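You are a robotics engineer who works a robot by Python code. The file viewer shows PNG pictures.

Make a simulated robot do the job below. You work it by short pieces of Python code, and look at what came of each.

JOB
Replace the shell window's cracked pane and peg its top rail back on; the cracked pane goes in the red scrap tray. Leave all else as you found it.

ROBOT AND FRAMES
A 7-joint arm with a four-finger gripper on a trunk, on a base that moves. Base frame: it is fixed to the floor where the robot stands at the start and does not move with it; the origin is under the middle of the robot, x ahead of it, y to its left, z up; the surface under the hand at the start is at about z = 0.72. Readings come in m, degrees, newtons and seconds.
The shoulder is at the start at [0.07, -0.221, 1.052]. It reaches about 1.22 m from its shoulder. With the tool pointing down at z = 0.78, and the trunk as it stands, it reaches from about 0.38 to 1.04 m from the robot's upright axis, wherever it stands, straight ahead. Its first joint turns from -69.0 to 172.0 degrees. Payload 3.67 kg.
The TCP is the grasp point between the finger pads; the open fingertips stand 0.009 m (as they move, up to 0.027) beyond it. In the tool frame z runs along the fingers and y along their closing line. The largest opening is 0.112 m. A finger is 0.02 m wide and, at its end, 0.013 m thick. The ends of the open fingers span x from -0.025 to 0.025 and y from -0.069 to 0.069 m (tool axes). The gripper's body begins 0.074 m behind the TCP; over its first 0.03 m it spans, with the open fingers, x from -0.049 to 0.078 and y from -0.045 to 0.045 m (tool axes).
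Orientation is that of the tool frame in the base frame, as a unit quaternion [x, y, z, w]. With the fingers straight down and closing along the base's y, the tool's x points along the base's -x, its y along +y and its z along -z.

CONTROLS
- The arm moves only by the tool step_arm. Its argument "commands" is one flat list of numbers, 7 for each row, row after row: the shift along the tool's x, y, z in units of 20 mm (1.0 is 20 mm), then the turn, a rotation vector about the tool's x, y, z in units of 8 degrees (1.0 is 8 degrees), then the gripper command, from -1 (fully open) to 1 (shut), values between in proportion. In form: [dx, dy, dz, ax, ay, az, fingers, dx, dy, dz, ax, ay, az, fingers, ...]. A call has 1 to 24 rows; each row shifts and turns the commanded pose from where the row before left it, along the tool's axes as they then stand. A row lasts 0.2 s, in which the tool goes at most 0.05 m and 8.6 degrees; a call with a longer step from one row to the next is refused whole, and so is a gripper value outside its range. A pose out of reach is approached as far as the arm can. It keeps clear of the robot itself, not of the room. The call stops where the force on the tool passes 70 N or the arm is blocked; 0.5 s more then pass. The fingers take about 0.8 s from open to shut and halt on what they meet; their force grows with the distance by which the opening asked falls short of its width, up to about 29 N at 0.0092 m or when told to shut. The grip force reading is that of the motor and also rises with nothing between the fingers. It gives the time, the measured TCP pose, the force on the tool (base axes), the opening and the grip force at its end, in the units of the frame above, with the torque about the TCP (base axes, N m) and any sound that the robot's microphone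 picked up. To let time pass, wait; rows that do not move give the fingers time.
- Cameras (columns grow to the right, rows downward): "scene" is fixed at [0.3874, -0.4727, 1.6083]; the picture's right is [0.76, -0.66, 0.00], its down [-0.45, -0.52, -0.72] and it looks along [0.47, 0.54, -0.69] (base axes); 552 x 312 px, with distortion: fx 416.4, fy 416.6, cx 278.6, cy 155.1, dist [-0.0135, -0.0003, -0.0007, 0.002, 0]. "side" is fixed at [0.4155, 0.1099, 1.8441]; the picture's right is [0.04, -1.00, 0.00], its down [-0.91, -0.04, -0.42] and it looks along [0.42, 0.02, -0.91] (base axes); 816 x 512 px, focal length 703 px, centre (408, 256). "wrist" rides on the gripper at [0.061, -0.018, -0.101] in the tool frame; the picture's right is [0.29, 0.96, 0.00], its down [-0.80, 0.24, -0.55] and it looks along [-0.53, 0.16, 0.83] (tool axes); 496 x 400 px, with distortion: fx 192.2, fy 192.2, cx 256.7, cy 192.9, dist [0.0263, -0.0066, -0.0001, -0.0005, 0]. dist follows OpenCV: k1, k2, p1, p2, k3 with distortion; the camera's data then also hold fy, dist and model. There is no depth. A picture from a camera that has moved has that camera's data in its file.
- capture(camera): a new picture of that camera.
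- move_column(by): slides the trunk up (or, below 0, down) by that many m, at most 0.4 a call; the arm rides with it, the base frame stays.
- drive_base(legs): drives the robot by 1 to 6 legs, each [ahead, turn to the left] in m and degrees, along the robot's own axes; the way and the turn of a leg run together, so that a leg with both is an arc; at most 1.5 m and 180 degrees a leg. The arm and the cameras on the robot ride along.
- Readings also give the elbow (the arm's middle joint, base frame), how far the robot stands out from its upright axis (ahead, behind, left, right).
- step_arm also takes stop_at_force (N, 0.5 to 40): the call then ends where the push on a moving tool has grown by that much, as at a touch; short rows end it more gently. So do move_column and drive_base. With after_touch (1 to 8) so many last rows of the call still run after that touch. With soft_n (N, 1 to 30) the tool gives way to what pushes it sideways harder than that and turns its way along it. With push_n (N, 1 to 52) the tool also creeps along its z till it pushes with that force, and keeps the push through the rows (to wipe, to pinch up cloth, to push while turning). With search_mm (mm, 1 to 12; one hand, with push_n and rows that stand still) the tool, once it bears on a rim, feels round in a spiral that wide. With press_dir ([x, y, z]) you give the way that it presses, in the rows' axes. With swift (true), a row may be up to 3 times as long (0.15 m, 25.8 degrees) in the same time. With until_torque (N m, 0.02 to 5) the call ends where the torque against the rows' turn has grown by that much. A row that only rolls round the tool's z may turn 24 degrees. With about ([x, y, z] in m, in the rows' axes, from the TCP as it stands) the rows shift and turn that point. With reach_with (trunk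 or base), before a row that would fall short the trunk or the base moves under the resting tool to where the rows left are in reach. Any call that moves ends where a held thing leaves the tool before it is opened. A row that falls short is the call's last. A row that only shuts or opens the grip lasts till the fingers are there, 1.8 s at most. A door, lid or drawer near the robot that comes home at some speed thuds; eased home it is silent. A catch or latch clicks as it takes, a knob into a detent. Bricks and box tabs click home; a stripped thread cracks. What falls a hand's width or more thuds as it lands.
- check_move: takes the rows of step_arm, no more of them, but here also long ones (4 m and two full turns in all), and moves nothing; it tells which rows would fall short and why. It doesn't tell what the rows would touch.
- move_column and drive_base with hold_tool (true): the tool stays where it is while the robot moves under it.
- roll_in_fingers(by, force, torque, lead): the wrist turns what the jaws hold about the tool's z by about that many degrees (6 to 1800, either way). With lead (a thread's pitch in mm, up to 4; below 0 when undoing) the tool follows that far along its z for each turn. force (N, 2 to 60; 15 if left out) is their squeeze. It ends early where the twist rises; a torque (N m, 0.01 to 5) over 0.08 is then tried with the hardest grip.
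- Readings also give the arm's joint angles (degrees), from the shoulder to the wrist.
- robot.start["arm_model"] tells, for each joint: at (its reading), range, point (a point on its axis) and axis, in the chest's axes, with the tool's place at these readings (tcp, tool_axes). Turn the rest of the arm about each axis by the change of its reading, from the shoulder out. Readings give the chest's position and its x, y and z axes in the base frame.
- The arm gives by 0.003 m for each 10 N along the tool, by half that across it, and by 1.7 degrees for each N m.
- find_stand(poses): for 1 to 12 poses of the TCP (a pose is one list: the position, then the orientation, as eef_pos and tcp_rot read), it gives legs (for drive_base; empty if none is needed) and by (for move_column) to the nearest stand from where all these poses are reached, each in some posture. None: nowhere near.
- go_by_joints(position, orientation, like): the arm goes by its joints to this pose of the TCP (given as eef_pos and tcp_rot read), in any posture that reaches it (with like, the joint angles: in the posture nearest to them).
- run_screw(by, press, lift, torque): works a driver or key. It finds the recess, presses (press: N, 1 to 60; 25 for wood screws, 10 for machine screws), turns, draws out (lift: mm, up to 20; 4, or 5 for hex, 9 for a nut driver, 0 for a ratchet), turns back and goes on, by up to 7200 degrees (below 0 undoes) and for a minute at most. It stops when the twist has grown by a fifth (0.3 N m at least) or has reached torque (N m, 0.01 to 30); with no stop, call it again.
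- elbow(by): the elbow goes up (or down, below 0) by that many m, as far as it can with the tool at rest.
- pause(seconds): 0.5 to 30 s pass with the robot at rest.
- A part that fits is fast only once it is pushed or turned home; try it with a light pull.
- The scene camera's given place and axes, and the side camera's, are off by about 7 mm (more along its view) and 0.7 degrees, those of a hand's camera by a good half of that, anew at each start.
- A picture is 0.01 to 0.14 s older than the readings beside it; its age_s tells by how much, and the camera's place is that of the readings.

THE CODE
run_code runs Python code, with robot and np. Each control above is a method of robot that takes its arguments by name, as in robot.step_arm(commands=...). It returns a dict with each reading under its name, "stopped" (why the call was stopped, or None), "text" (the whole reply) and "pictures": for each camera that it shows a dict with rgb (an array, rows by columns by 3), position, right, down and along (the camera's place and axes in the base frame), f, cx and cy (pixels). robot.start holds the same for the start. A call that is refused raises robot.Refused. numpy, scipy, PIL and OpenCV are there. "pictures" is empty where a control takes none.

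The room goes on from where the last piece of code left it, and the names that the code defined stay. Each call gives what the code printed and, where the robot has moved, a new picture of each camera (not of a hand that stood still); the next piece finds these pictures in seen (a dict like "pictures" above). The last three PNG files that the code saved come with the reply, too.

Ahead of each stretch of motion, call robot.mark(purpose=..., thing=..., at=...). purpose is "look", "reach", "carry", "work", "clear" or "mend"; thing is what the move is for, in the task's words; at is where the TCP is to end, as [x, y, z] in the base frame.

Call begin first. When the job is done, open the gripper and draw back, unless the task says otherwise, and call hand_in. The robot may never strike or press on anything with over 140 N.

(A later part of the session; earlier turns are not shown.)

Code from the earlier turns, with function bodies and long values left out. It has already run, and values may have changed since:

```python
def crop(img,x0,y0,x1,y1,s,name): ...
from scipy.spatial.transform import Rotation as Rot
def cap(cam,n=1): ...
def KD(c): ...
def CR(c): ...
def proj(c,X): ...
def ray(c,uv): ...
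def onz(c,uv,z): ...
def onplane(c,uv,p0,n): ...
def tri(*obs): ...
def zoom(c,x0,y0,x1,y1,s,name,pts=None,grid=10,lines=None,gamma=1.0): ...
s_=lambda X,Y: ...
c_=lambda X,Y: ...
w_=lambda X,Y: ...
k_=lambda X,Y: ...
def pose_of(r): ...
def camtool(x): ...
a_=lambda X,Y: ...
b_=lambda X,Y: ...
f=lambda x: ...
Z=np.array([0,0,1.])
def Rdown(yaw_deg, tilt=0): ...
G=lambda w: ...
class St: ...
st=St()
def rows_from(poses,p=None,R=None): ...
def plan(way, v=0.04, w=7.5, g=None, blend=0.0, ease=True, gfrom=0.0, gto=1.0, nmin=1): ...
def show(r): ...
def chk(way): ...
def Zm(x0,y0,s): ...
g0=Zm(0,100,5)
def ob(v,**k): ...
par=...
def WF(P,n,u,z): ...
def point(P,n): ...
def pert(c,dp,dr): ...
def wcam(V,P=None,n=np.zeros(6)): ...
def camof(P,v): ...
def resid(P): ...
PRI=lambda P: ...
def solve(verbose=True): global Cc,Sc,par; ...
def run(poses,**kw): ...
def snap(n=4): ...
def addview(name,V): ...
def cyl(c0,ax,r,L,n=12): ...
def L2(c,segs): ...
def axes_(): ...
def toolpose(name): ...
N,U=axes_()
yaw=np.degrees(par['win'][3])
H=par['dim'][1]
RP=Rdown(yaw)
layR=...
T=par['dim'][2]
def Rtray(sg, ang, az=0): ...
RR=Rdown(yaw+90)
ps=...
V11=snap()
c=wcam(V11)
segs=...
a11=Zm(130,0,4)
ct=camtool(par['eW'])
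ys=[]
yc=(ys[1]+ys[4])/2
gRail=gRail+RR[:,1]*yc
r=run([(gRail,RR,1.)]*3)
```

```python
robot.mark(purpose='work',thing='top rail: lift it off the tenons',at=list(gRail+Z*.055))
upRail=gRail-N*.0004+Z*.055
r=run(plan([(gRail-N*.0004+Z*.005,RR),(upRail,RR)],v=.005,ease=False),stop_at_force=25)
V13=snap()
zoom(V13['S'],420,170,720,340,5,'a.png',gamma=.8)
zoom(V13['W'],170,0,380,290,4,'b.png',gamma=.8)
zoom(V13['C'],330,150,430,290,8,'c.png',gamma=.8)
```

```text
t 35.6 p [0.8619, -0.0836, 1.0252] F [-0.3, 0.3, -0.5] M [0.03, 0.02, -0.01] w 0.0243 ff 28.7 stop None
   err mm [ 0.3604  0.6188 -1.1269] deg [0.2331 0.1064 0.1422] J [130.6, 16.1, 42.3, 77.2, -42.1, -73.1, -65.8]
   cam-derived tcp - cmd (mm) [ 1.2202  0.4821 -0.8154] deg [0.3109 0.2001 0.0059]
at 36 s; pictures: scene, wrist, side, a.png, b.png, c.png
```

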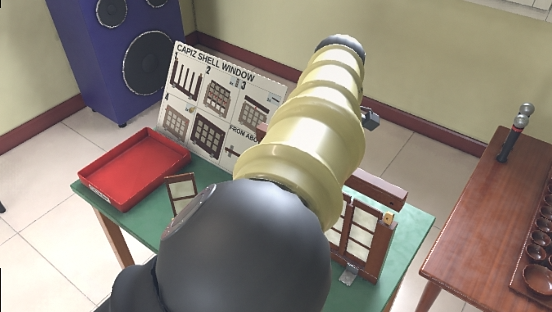

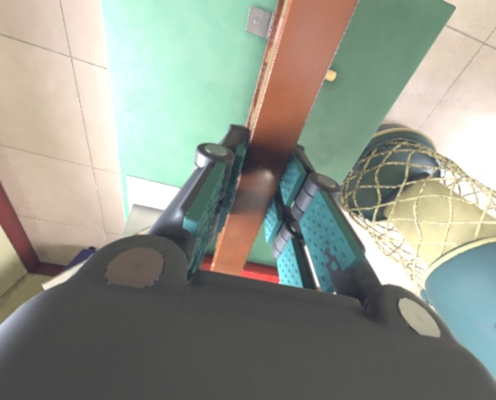

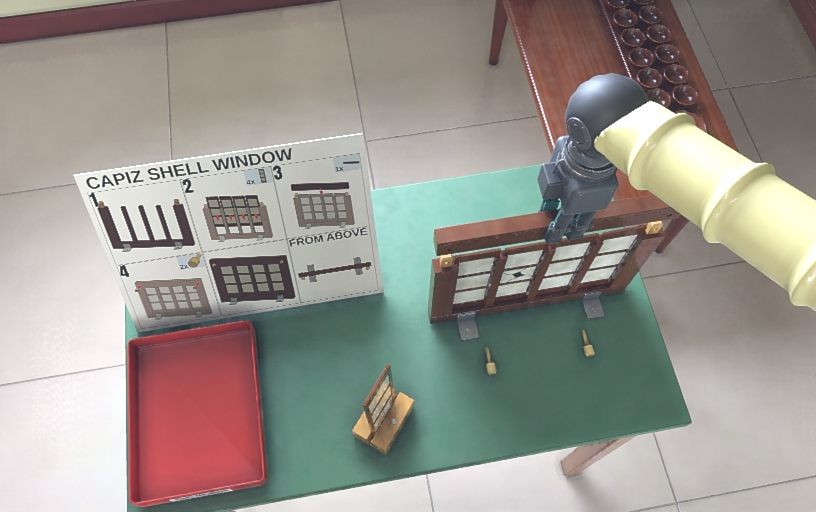

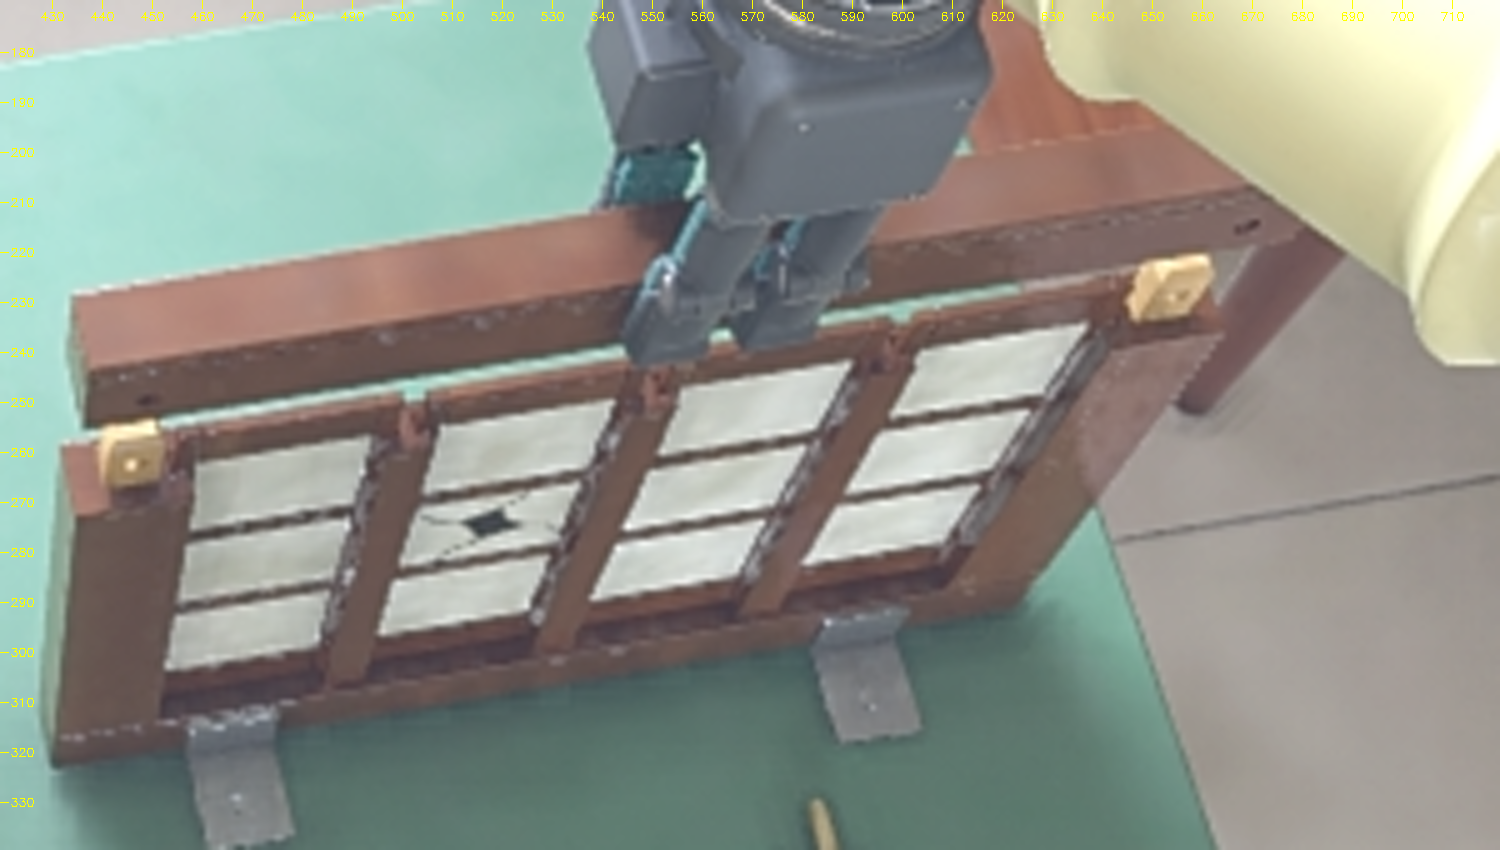

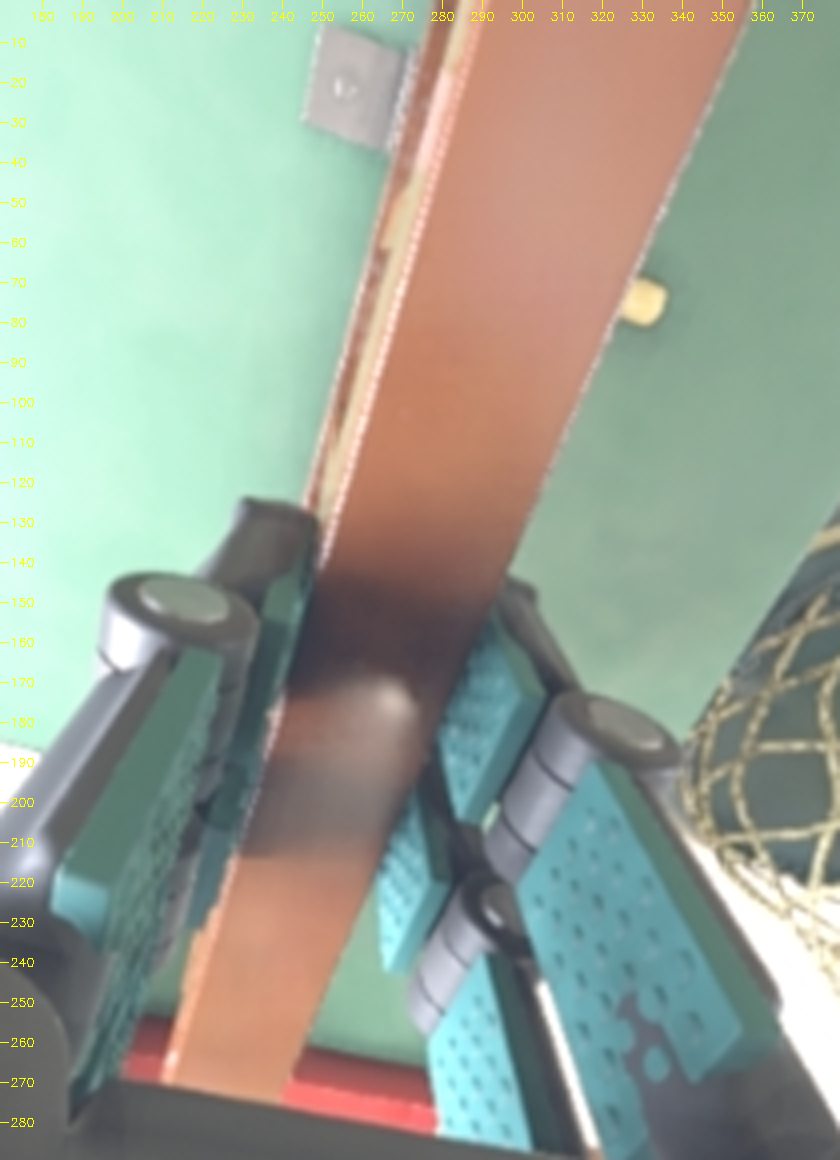

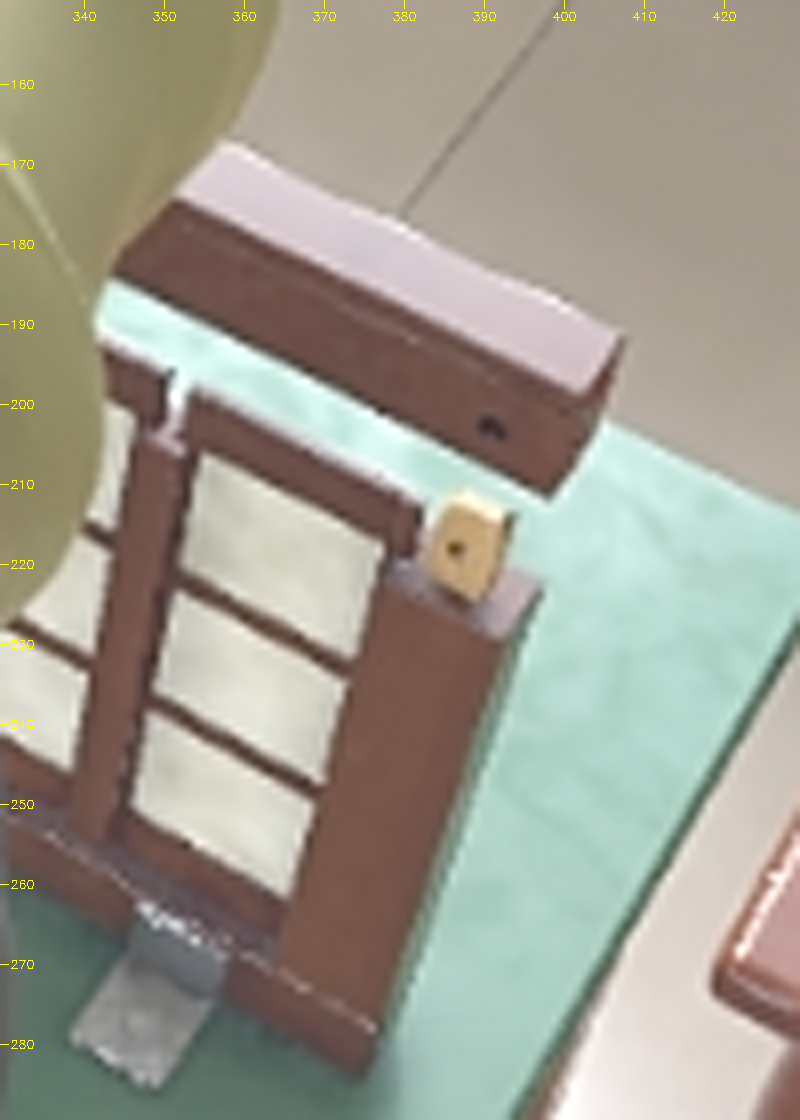

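```python
c13=Zm(330,150,8); O=WF(par,0,0,0)
def loc(X): X=np.array(X)-O; return np.array([X@N,X@U,X[2]])
for q in[(586,393),(548,498),(500,640)]: print(loc(onplane(Cc,c13(*q),O,N)))
layRail=WF(par,-.168,0,.035)
robot.mark(purpose='carry',thing='top rail: stand it on the table',at=list(layRail))
r=run(plan([(WF(par,-.09,0,H+.05),RR),(WF(par,-.168,0,.16),RR),(layRail+Z*.009,RR)],v=.035,blend=.045))
r=run(plan([(layRail-Z*.007,RR)],v=.0012,ease=False),stop_at_force=3)
V14=snap()
```

```text
[-0.     -0.1715  0.309 ]
[-0.     -0.1706  0.2704]
[ 0.     -0.1701  0.2142]
t 38.6 p [0.6872, -0.1221, 0.7623] F [0.2, -0.4, -1.1] M [0.02, 0.02, 0.02] w 0.0243 ff 28.6 stop None
   err mm [ 0.0578 -0.1811 -1.439 ] deg [0.2331 0.1064 0.1422] J [128.0, 20.3, 29.7, 110.8, -59.6, -41.7, -45.6]
t 41.1 p [0.6889, -0.1212, 0.7565] F [-0.5, 0.4, -0.1] M [0.0, 0.03, 0.02] w 0.0243 ff 28.8 stop stopped in row 10: the force on the tool changed by as much as was asked; the commanded pose now lies on the row's line, as far along as the tool got
   err mm [1.7578 0.7189 8.761 ] deg [0.2331 0.1064 0.1422] J [127.4, 19.8, 29.5, 110.6, -59.8, -41.1, -45.4]
   cam-derived tcp - cmd (mm) [ 0.6156  0.7541 -0.1531] deg [-0.0475  0.0163 -0.1561]
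at 41 s; pictures: scene, wrist, side
```

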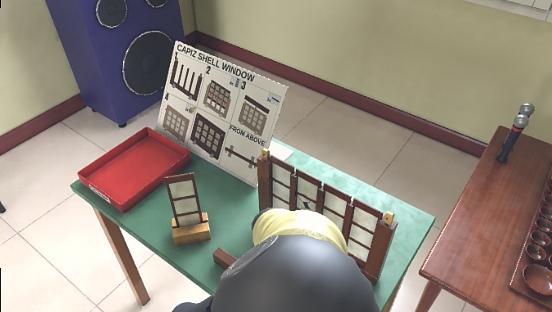

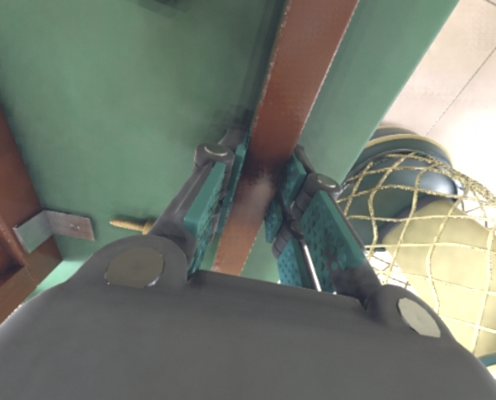

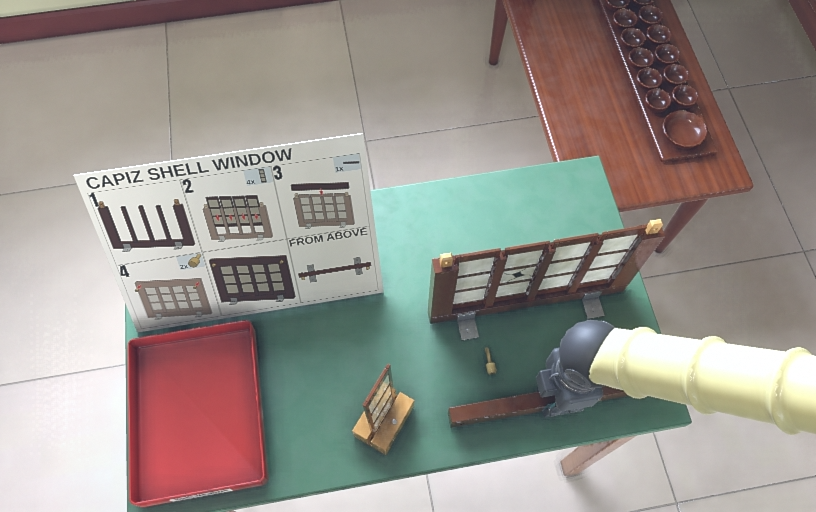

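```python
st.p=np.r_[layRail[:2],.7568]; st.R=RR.copy(); layRail=st.p.copy()
S14=cap('side',8); C14=cap('scene',8)
zoom(S14,430,232,570,282,11,'a.png',gamma=.7)
zoom(C14,252,145,352,215,14,'b.png',gamma=.7)
```

```text
at 41 s; pictures: a.png, b.png
```

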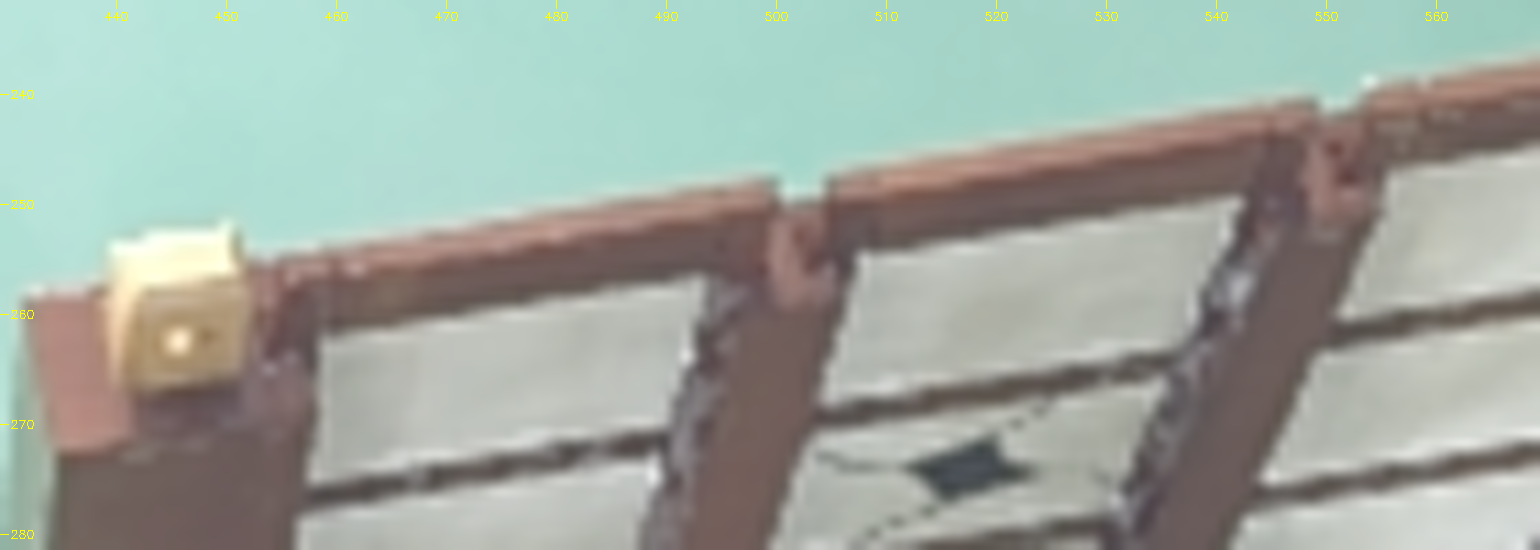

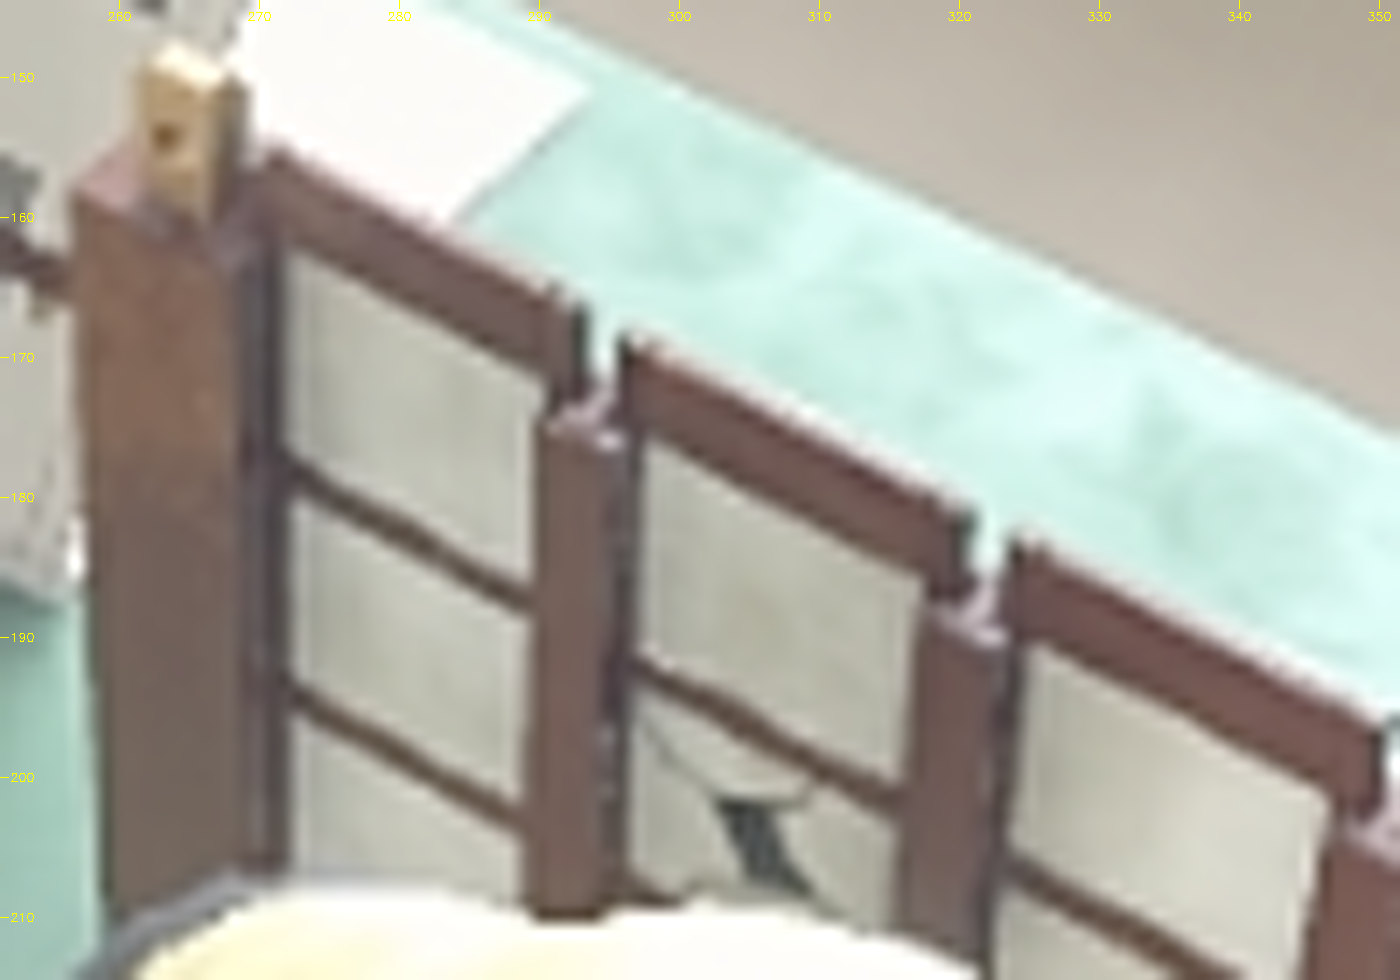

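```python
sa=Zm(430,232,11); cb=Zm(252,145,14)
for nm,a,b in[('pane2 topL',(829,188),(622,334)),('pane2 topR',(1318,110),(974,508)),('pane1 topR',(777,190),(585,299)),('pane3 topL',(1362,102),(1012,537)),('shell TL',(857,255),(645,437)),('mull1 front',(800,305),(580,440)),('mull2 front',(1340,218),(968,636)),('stile FL',(57,450),(75,197)),('tenon top',(177,258),(180,62))]:
    X,e=tri((Sc,sa(*a)),(Cc,cb(*b))); print(nm,loc(X),e,loc(onplane(Cc,cb(*b),O+N*.012,N)))
print('spare',par['spL'],par['spR'],np.linalg.norm(par['spL']-par['spR']))
```

```text
pane2 topL [0.0111 0.0683 0.2336] [0.0002, 0.0002] [0.012  0.0691 0.2323]
pane2 topR [0.0108 0.0034 0.2351] [0.0001, 0.0001] [0.012  0.004  0.2338]
pane1 topR [0.0108 0.0756 0.237 ] [0.0001, 0.0001] [0.012  0.0763 0.2358]
pane3 topL [ 0.0119 -0.0032  0.2322] [0.0002, 0.0002] [ 0.012  -0.003   0.2317]
shell TL [0.0096 0.0624 0.2149] [0.0001, 0.0001] [0.012  0.0638 0.212 ]
mull1 front [0.0044 0.0711 0.2133] [0.0001, 0.0001] [0.012  0.0761 0.2036]
mull2 front [ 0.0037 -0.0015  0.2153] [0.0002, 0.0002] [0.012  0.0026 0.2053]
stile FL [0.0012 0.171  0.2122] [0.0003, 0.0003] [0.012  0.1803 0.1982]
tenon top [0.0106 0.155  0.2449] [0.0006, 0.0006] [0.012  0.1567 0.2424]
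spare [0.6216 0.17   0.9335] [0.68   0.1405 0.933 ] 0.06543093593959452
at 41 s; pictures: none, as the robot has not moved
```

```python
robot.mark(purpose='clear',thing='top rail: let go',at=list(layRail+Z*.05))
r=run([(layRail,RR,G(.03)),(layRail,RR,G(.042))])
gPane=WF(par,.0112,.036,.243)
robot.mark(purpose='reach',thing='cracked pane',at=list(gPane))
ps=plan([(layRail+Z*.06,RR),(WF(par,-.10,.02,.30),RR),(gPane+Z*.057,RR),(gPane+Z*.030,RR)],v=.04,blend=.035,g=G(.04))
print([tuple(np.round(loc(p),3)[[0,2]].tolist()) for p,_,_ in ps])
r=run(ps)
V15=snap()
c=wcam(V15)
segs=[(WF(par,.0112,.0035,.234),WF(par,.0112,.0685,.234)),(WF(par,.0112,-.0035,.234),WF(par,.0112,-.0685,.234))]
zoom(V15['W'],190,60,330,280,6,'a.png',gamma=.8,lines=L2(c,segs))
```

```text
t 42.1 p [0.6858, -0.1219, 0.7563] F [0.1, -0.3, 0.6] M [0.03, -0.03, 0.0] w 0.0421 ff 0.1 stop None
   err mm [-1.3422  0.0189 -0.5   ] deg [ 0.0892 -0.072  -0.0189] J [127.6, 19.6, 29.3, 110.8, -60.0, -40.8, -45.0]
[(-0.168, 0.056), (-0.165, 0.094), (-0.157, 0.131), (-0.145, 0.167), (-0.132, 0.203), (-0.12, 0.24), (-0.108, 0.275), (-0.085, 0.296), (-0.049, 0.3), (-0.013, 0.299), (0.011, 0.285), (0.011, 0.273)]
t 45.0 p [0.8542, -0.0478, 0.9924] F [-1.0, -0.2, 0.6] M [0.02, -0.04, 0.0] w 0.0403 ff 0.1 stop None
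   err mm [-0.4898  1.068  -0.339 ] deg [-0.0892  0.072  -0.0189] J [129.1, 13.7, 42.4, 78.8, -42.4, -70.0, -62.8]
   cam-derived tcp - cmd (mm) [ 1.3731 -1.3529 -0.6145] deg [-0.0069  0.0585  0.0529]
at 45 s; pictures: scene, wrist, side, a.png
```

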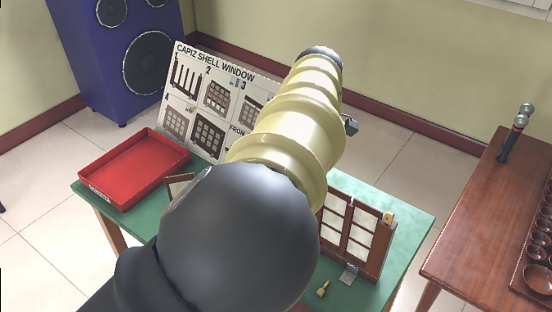

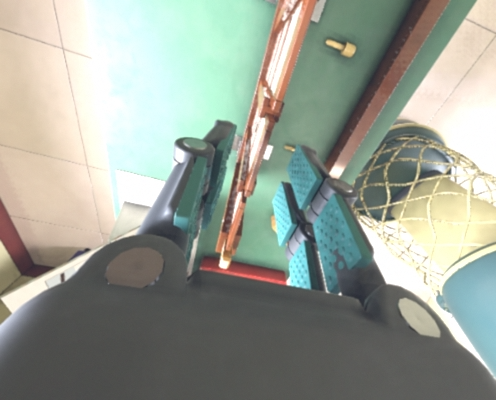

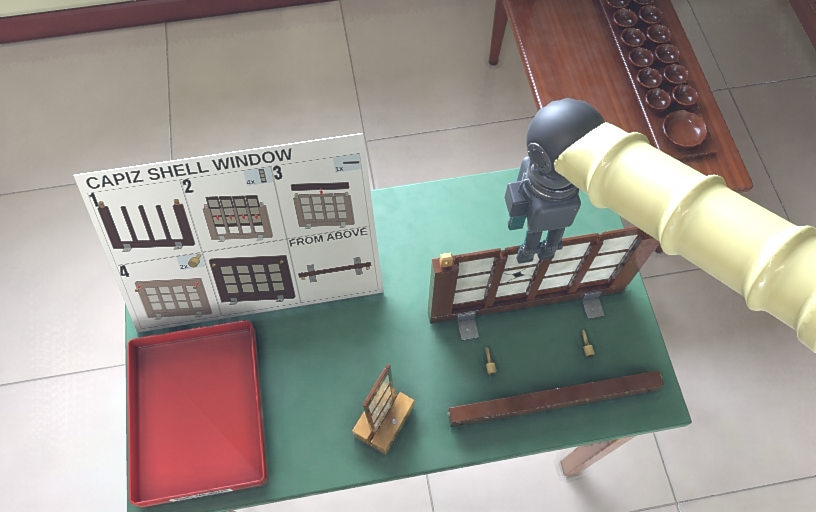

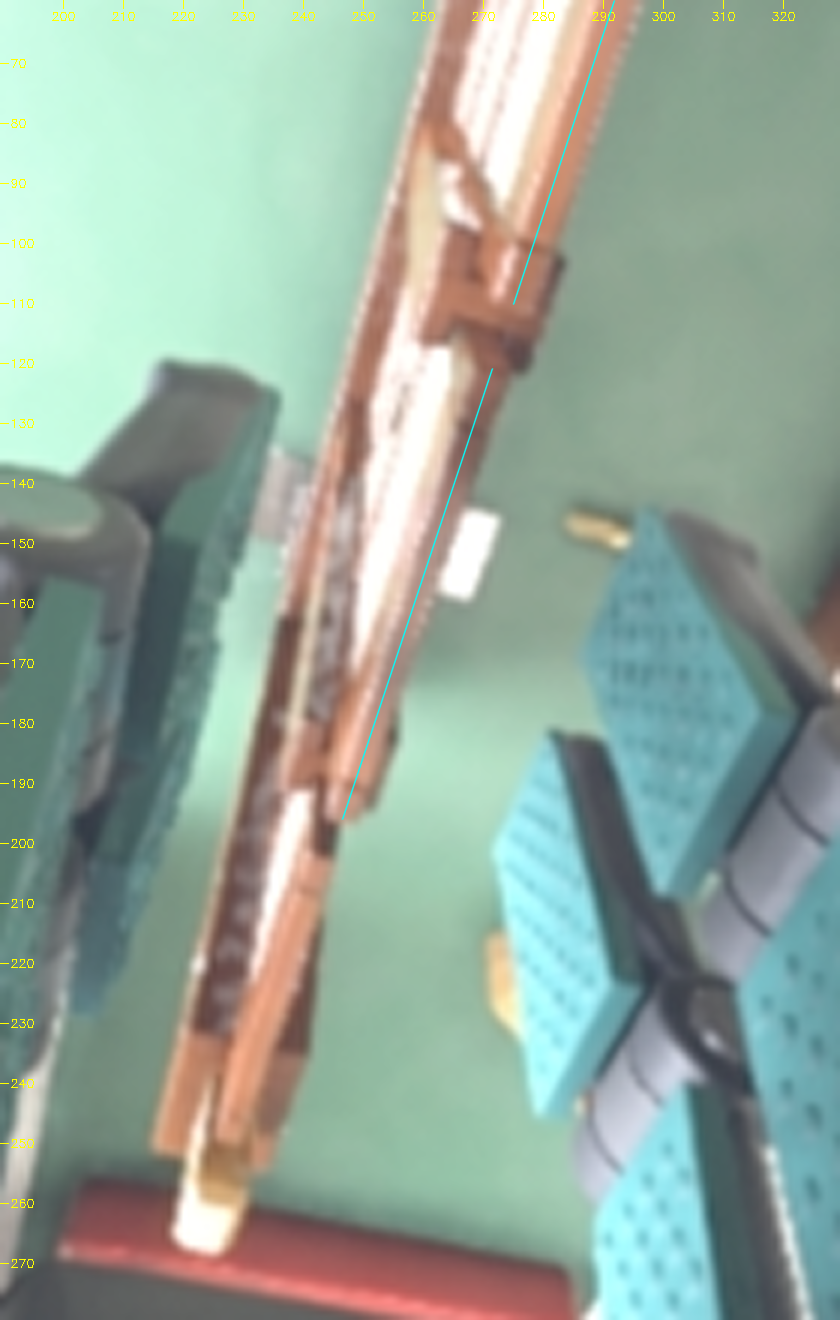

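```python
W15=cap('wrist',8)
zoom(W15,230,90,295,210,10,'a.png',gamma=1.0,pts=proj(ct,[[x,y,.039] for x in(-.0325,0,.0325) for y in(-.0025,.0025)]))
zoom(V15['S'],490,215,580,285,12,'b.png',gamma=.8)
```

```text
at 45 s; pictures: a.png, b.png
```

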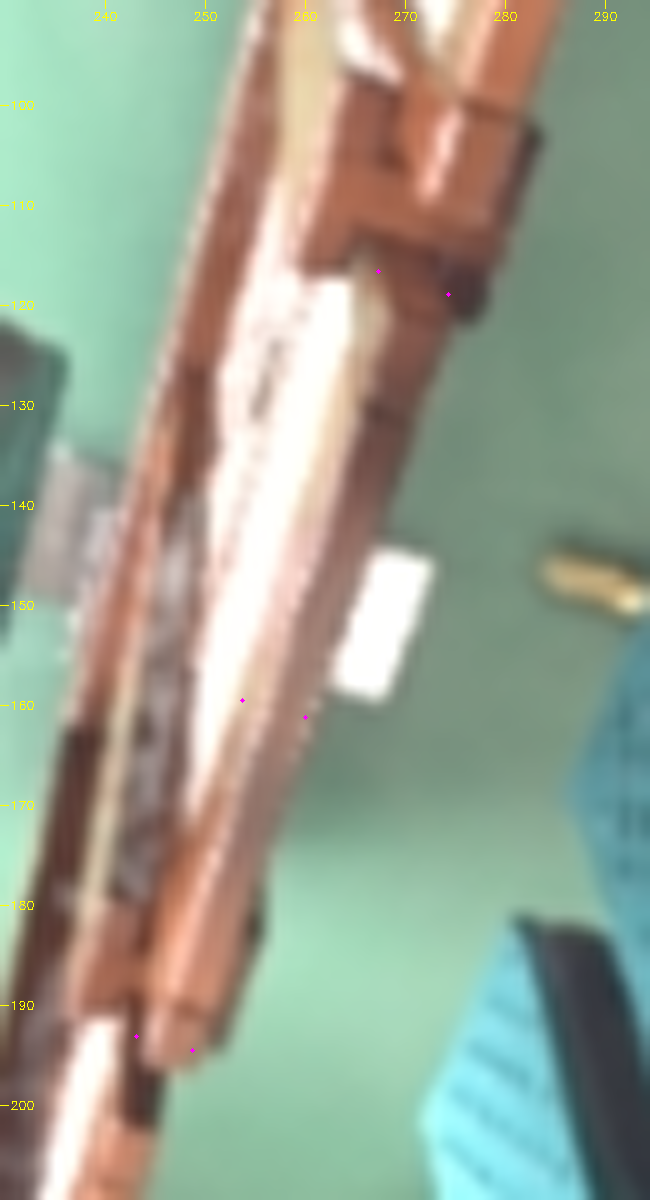

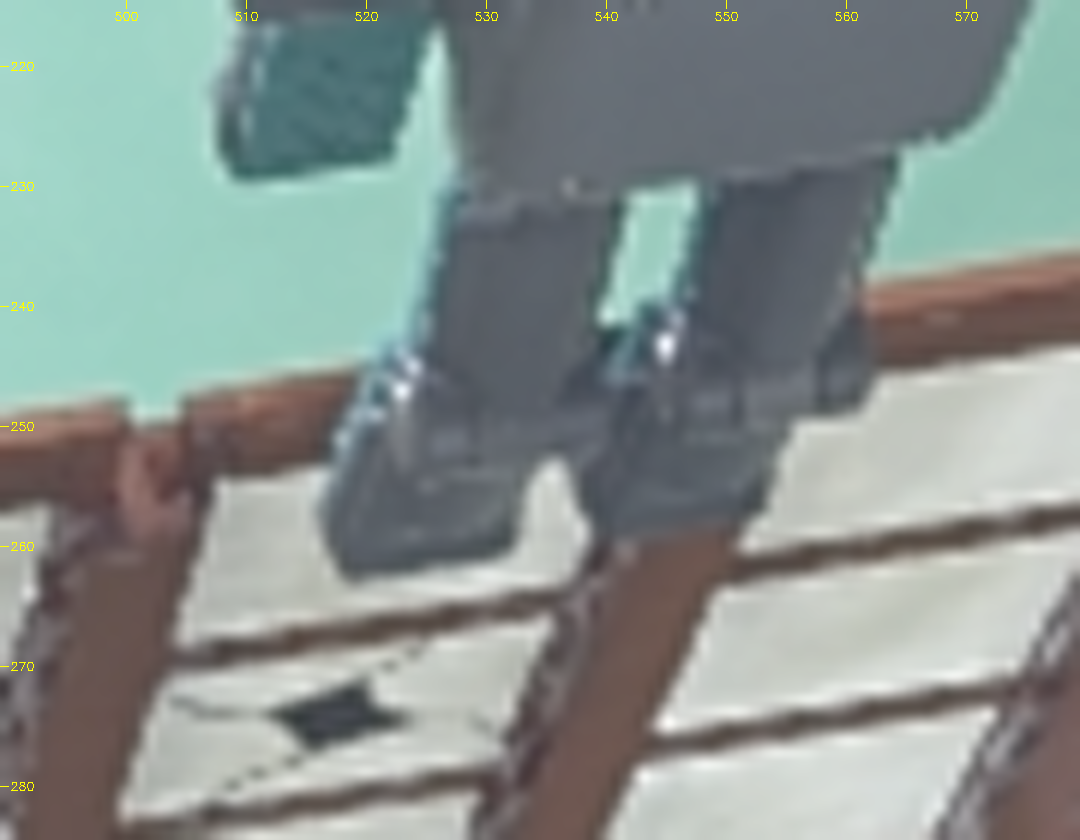

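```python
gPane=gPane+RR[:,1]*.0011-RR[:,0]*.0017
r=run(plan([(gPane+Z*.015,RR),(gPane,RR)],v=.015,g=G(.018),blend=.005))
r=run([(gPane,RR,1.)]*3); print(r.get('mean force'))
V16=snap()
robot.mark(purpose='work',thing='cracked pane: draw it up out of its grooves',at=list(gPane+Z*.215))
if .002<r['gripper_width']<.008:
    r=run(plan([(gPane+Z*.025,RR)],v=.005,ease=False),stop_at_force=15)
V17=snap()
zoom(V16['W'],215,80,310,260,7,'a.png')
zoom(V17['W'],215,80,310,260,7,'b.png')
zoom(V17['S'],470,200,590,320,9,'c.png',gamma=.8)
```

```text
t 46.8 p [0.8533, -0.0475, 0.962] F [0.0, -0.2, 0.3] M [0.01, 0.0, -0.01] w 0.0179 ff 0.7 stop None
   err mm [ 0.0445 -0.0612 -0.739 ] deg [ 0.072   0.0892 -0.0189] J [127.6, 13.8, 42.1, 80.0, -43.6, -67.7, -61.9]
t 47.7 p [0.8529, -0.0472, 0.9618] F [0.3, 0.8, -0.5] M [0.01, -0.03, 0.0] w 0.0052 ff 27.0 stop None
   err mm [-0.3555  0.2388 -0.939 ] deg [0.072  0.0892 0.1422] J [127.6, 13.8, 42.1, 80.1, -43.7, -67.7, -61.9]
[0.44, -0.08, 0.06]
   cam-derived tcp - cmd (mm) [ 1.6898 -1.     -0.478 ] deg [0.0916 0.1342 0.0368]
t 49.1 p [0.854, -0.0458, 0.9863] F [0.0, 0.1, -0.1] M [-0.03, -0.01, -0.02] w 0.0052 ff 26.9 stop None
   err mm [ 0.7445  1.6388 -1.439 ] deg [-0.0172  0.1611  0.1422] J [128.8, 13.7, 42.5, 79.0, -42.6, -69.6, -62.6]
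   cam-derived tcp - cmd (mm) [ 1.8561 -1.5752 -0.3398] deg [0.0384 0.1158 0.002 ]
at 49 s; pictures: scene, wrist, side, a.png, b.png, c.png
```

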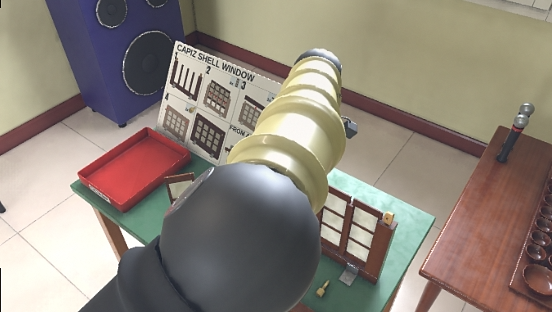

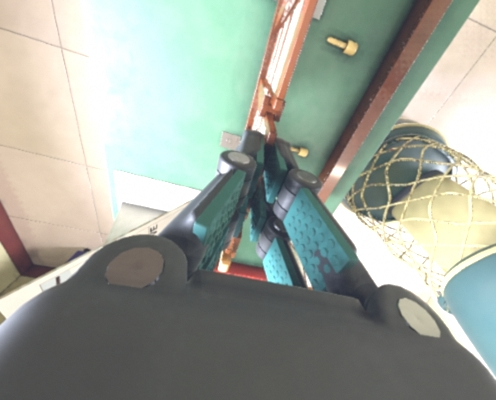

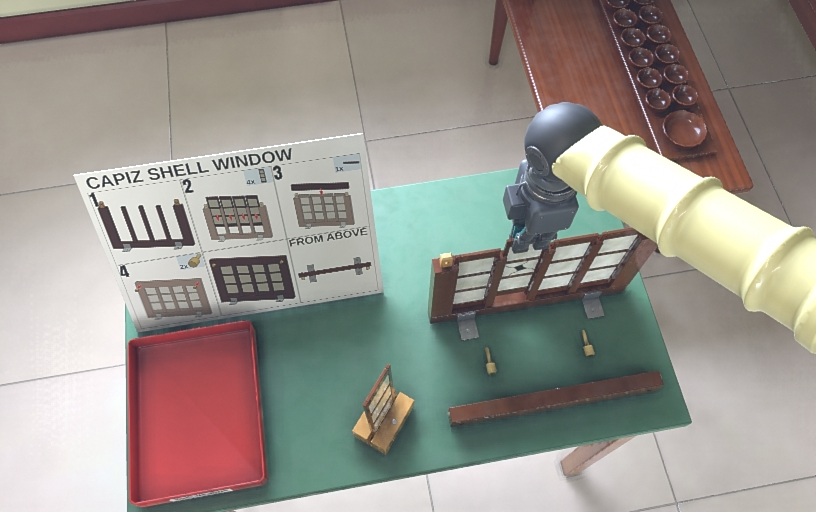

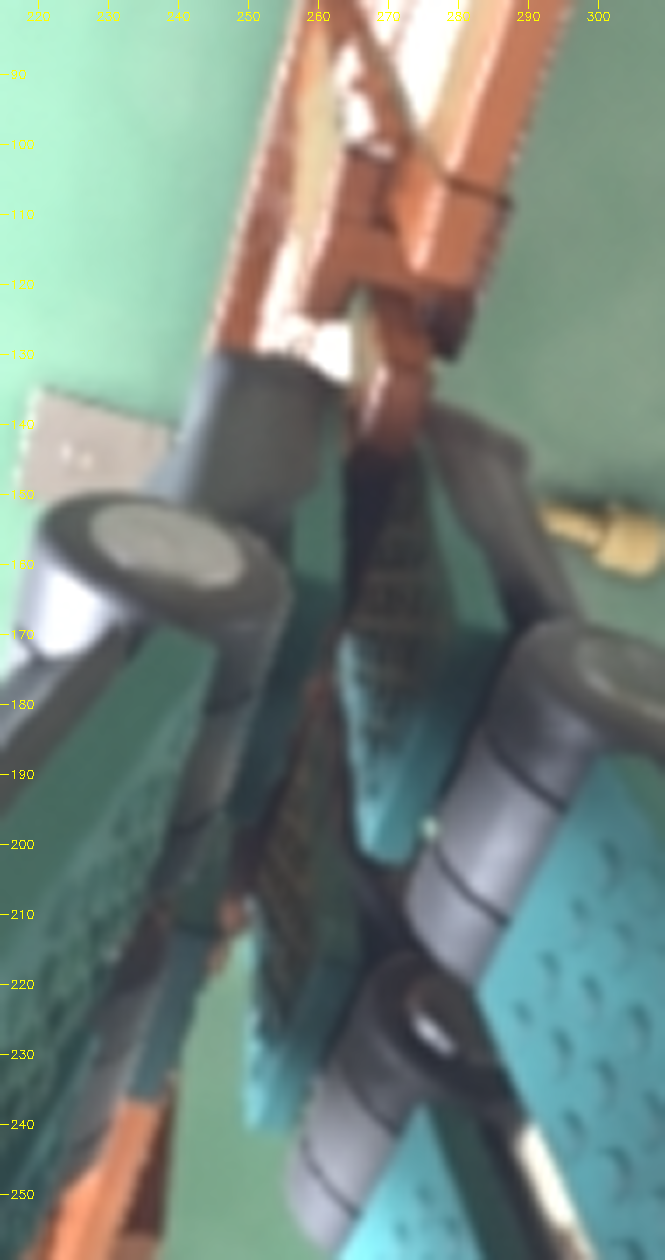

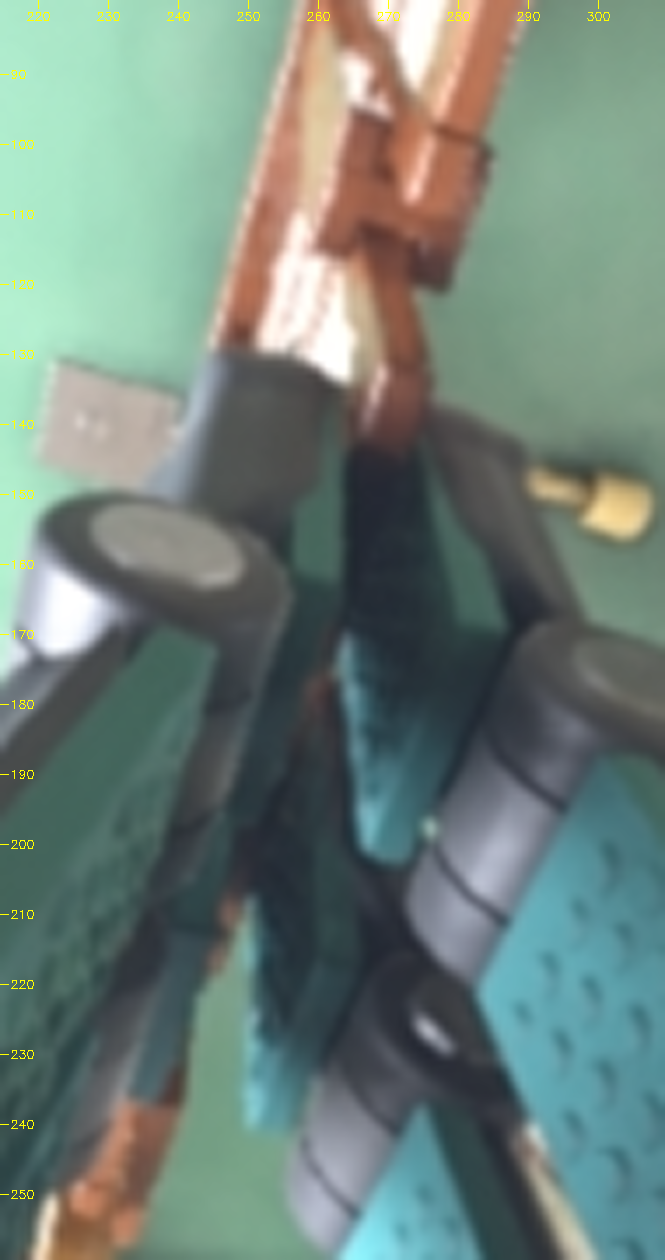

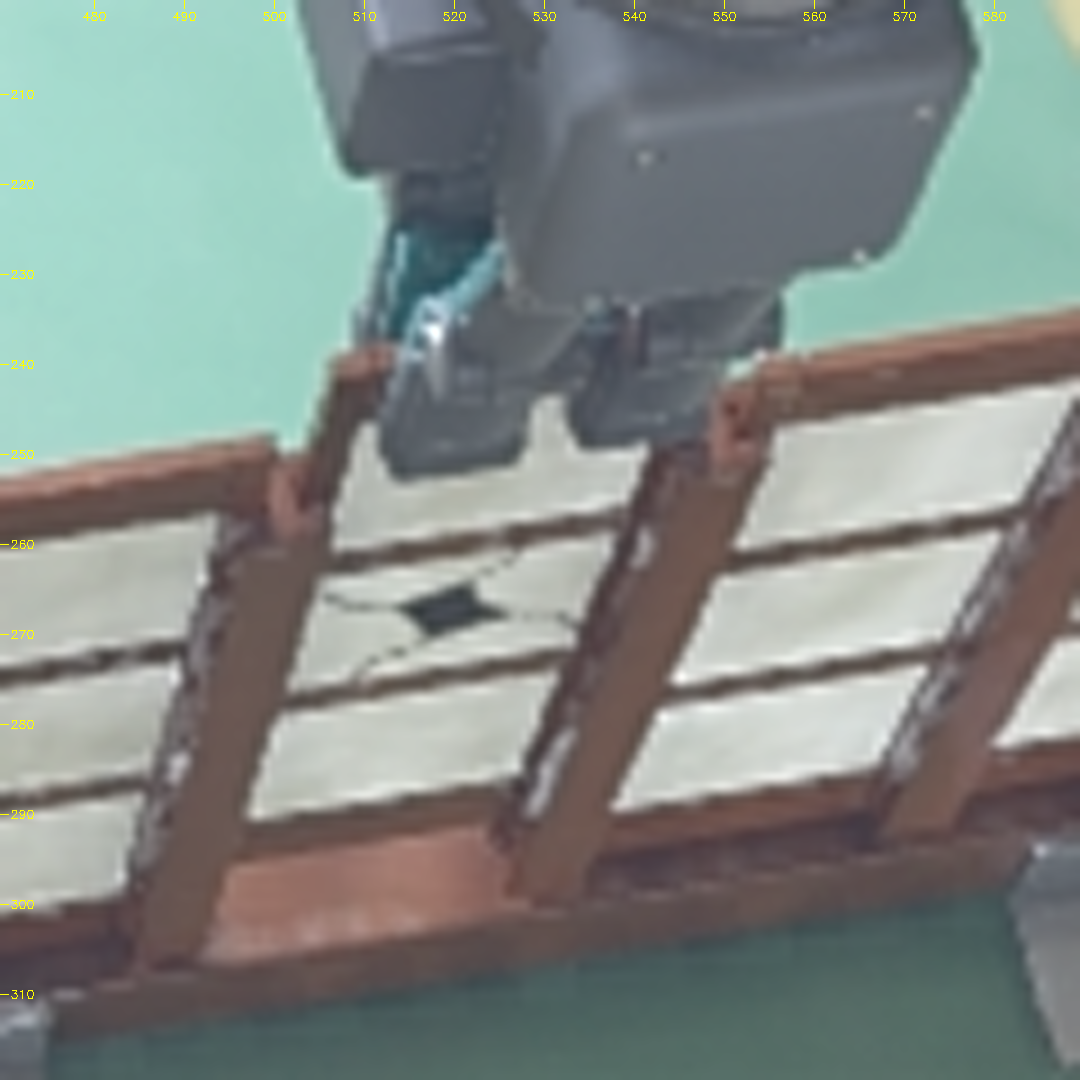

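```python
r=run(plan([(gPane+Z*.196,RR)],v=.016))
V18=snap(6)
zoom(V18['W'],225,60,305,160,11,'a.png')
zoom(V18['S'],470,120,620,290,7,'b.png',gamma=.8)
zoom(V18['C'],250,60,390,230,7,'c.png',gamma=.8)
```

```text
t 52.0 p [0.8536, -0.0455, 1.1559] F [0.5, 0.6, -1.0] M [-0.03, -0.02, 0.0] w 0.0052 ff 28.0 stop None
   err mm [ 0.3445  1.9388 -2.839 ] deg [-0.0172  0.1611  0.1422] J [135.2, 12.4, 46.2, 68.6, -38.0, -84.4, -66.7]
   cam-derived tcp - cmd (mm) [ 2.4454  2.226  -1.0943] deg [ 0.1322  0.2161 -0.0653]
at 52 s; pictures: scene, wrist, side, a.png, b.png, c.png
```

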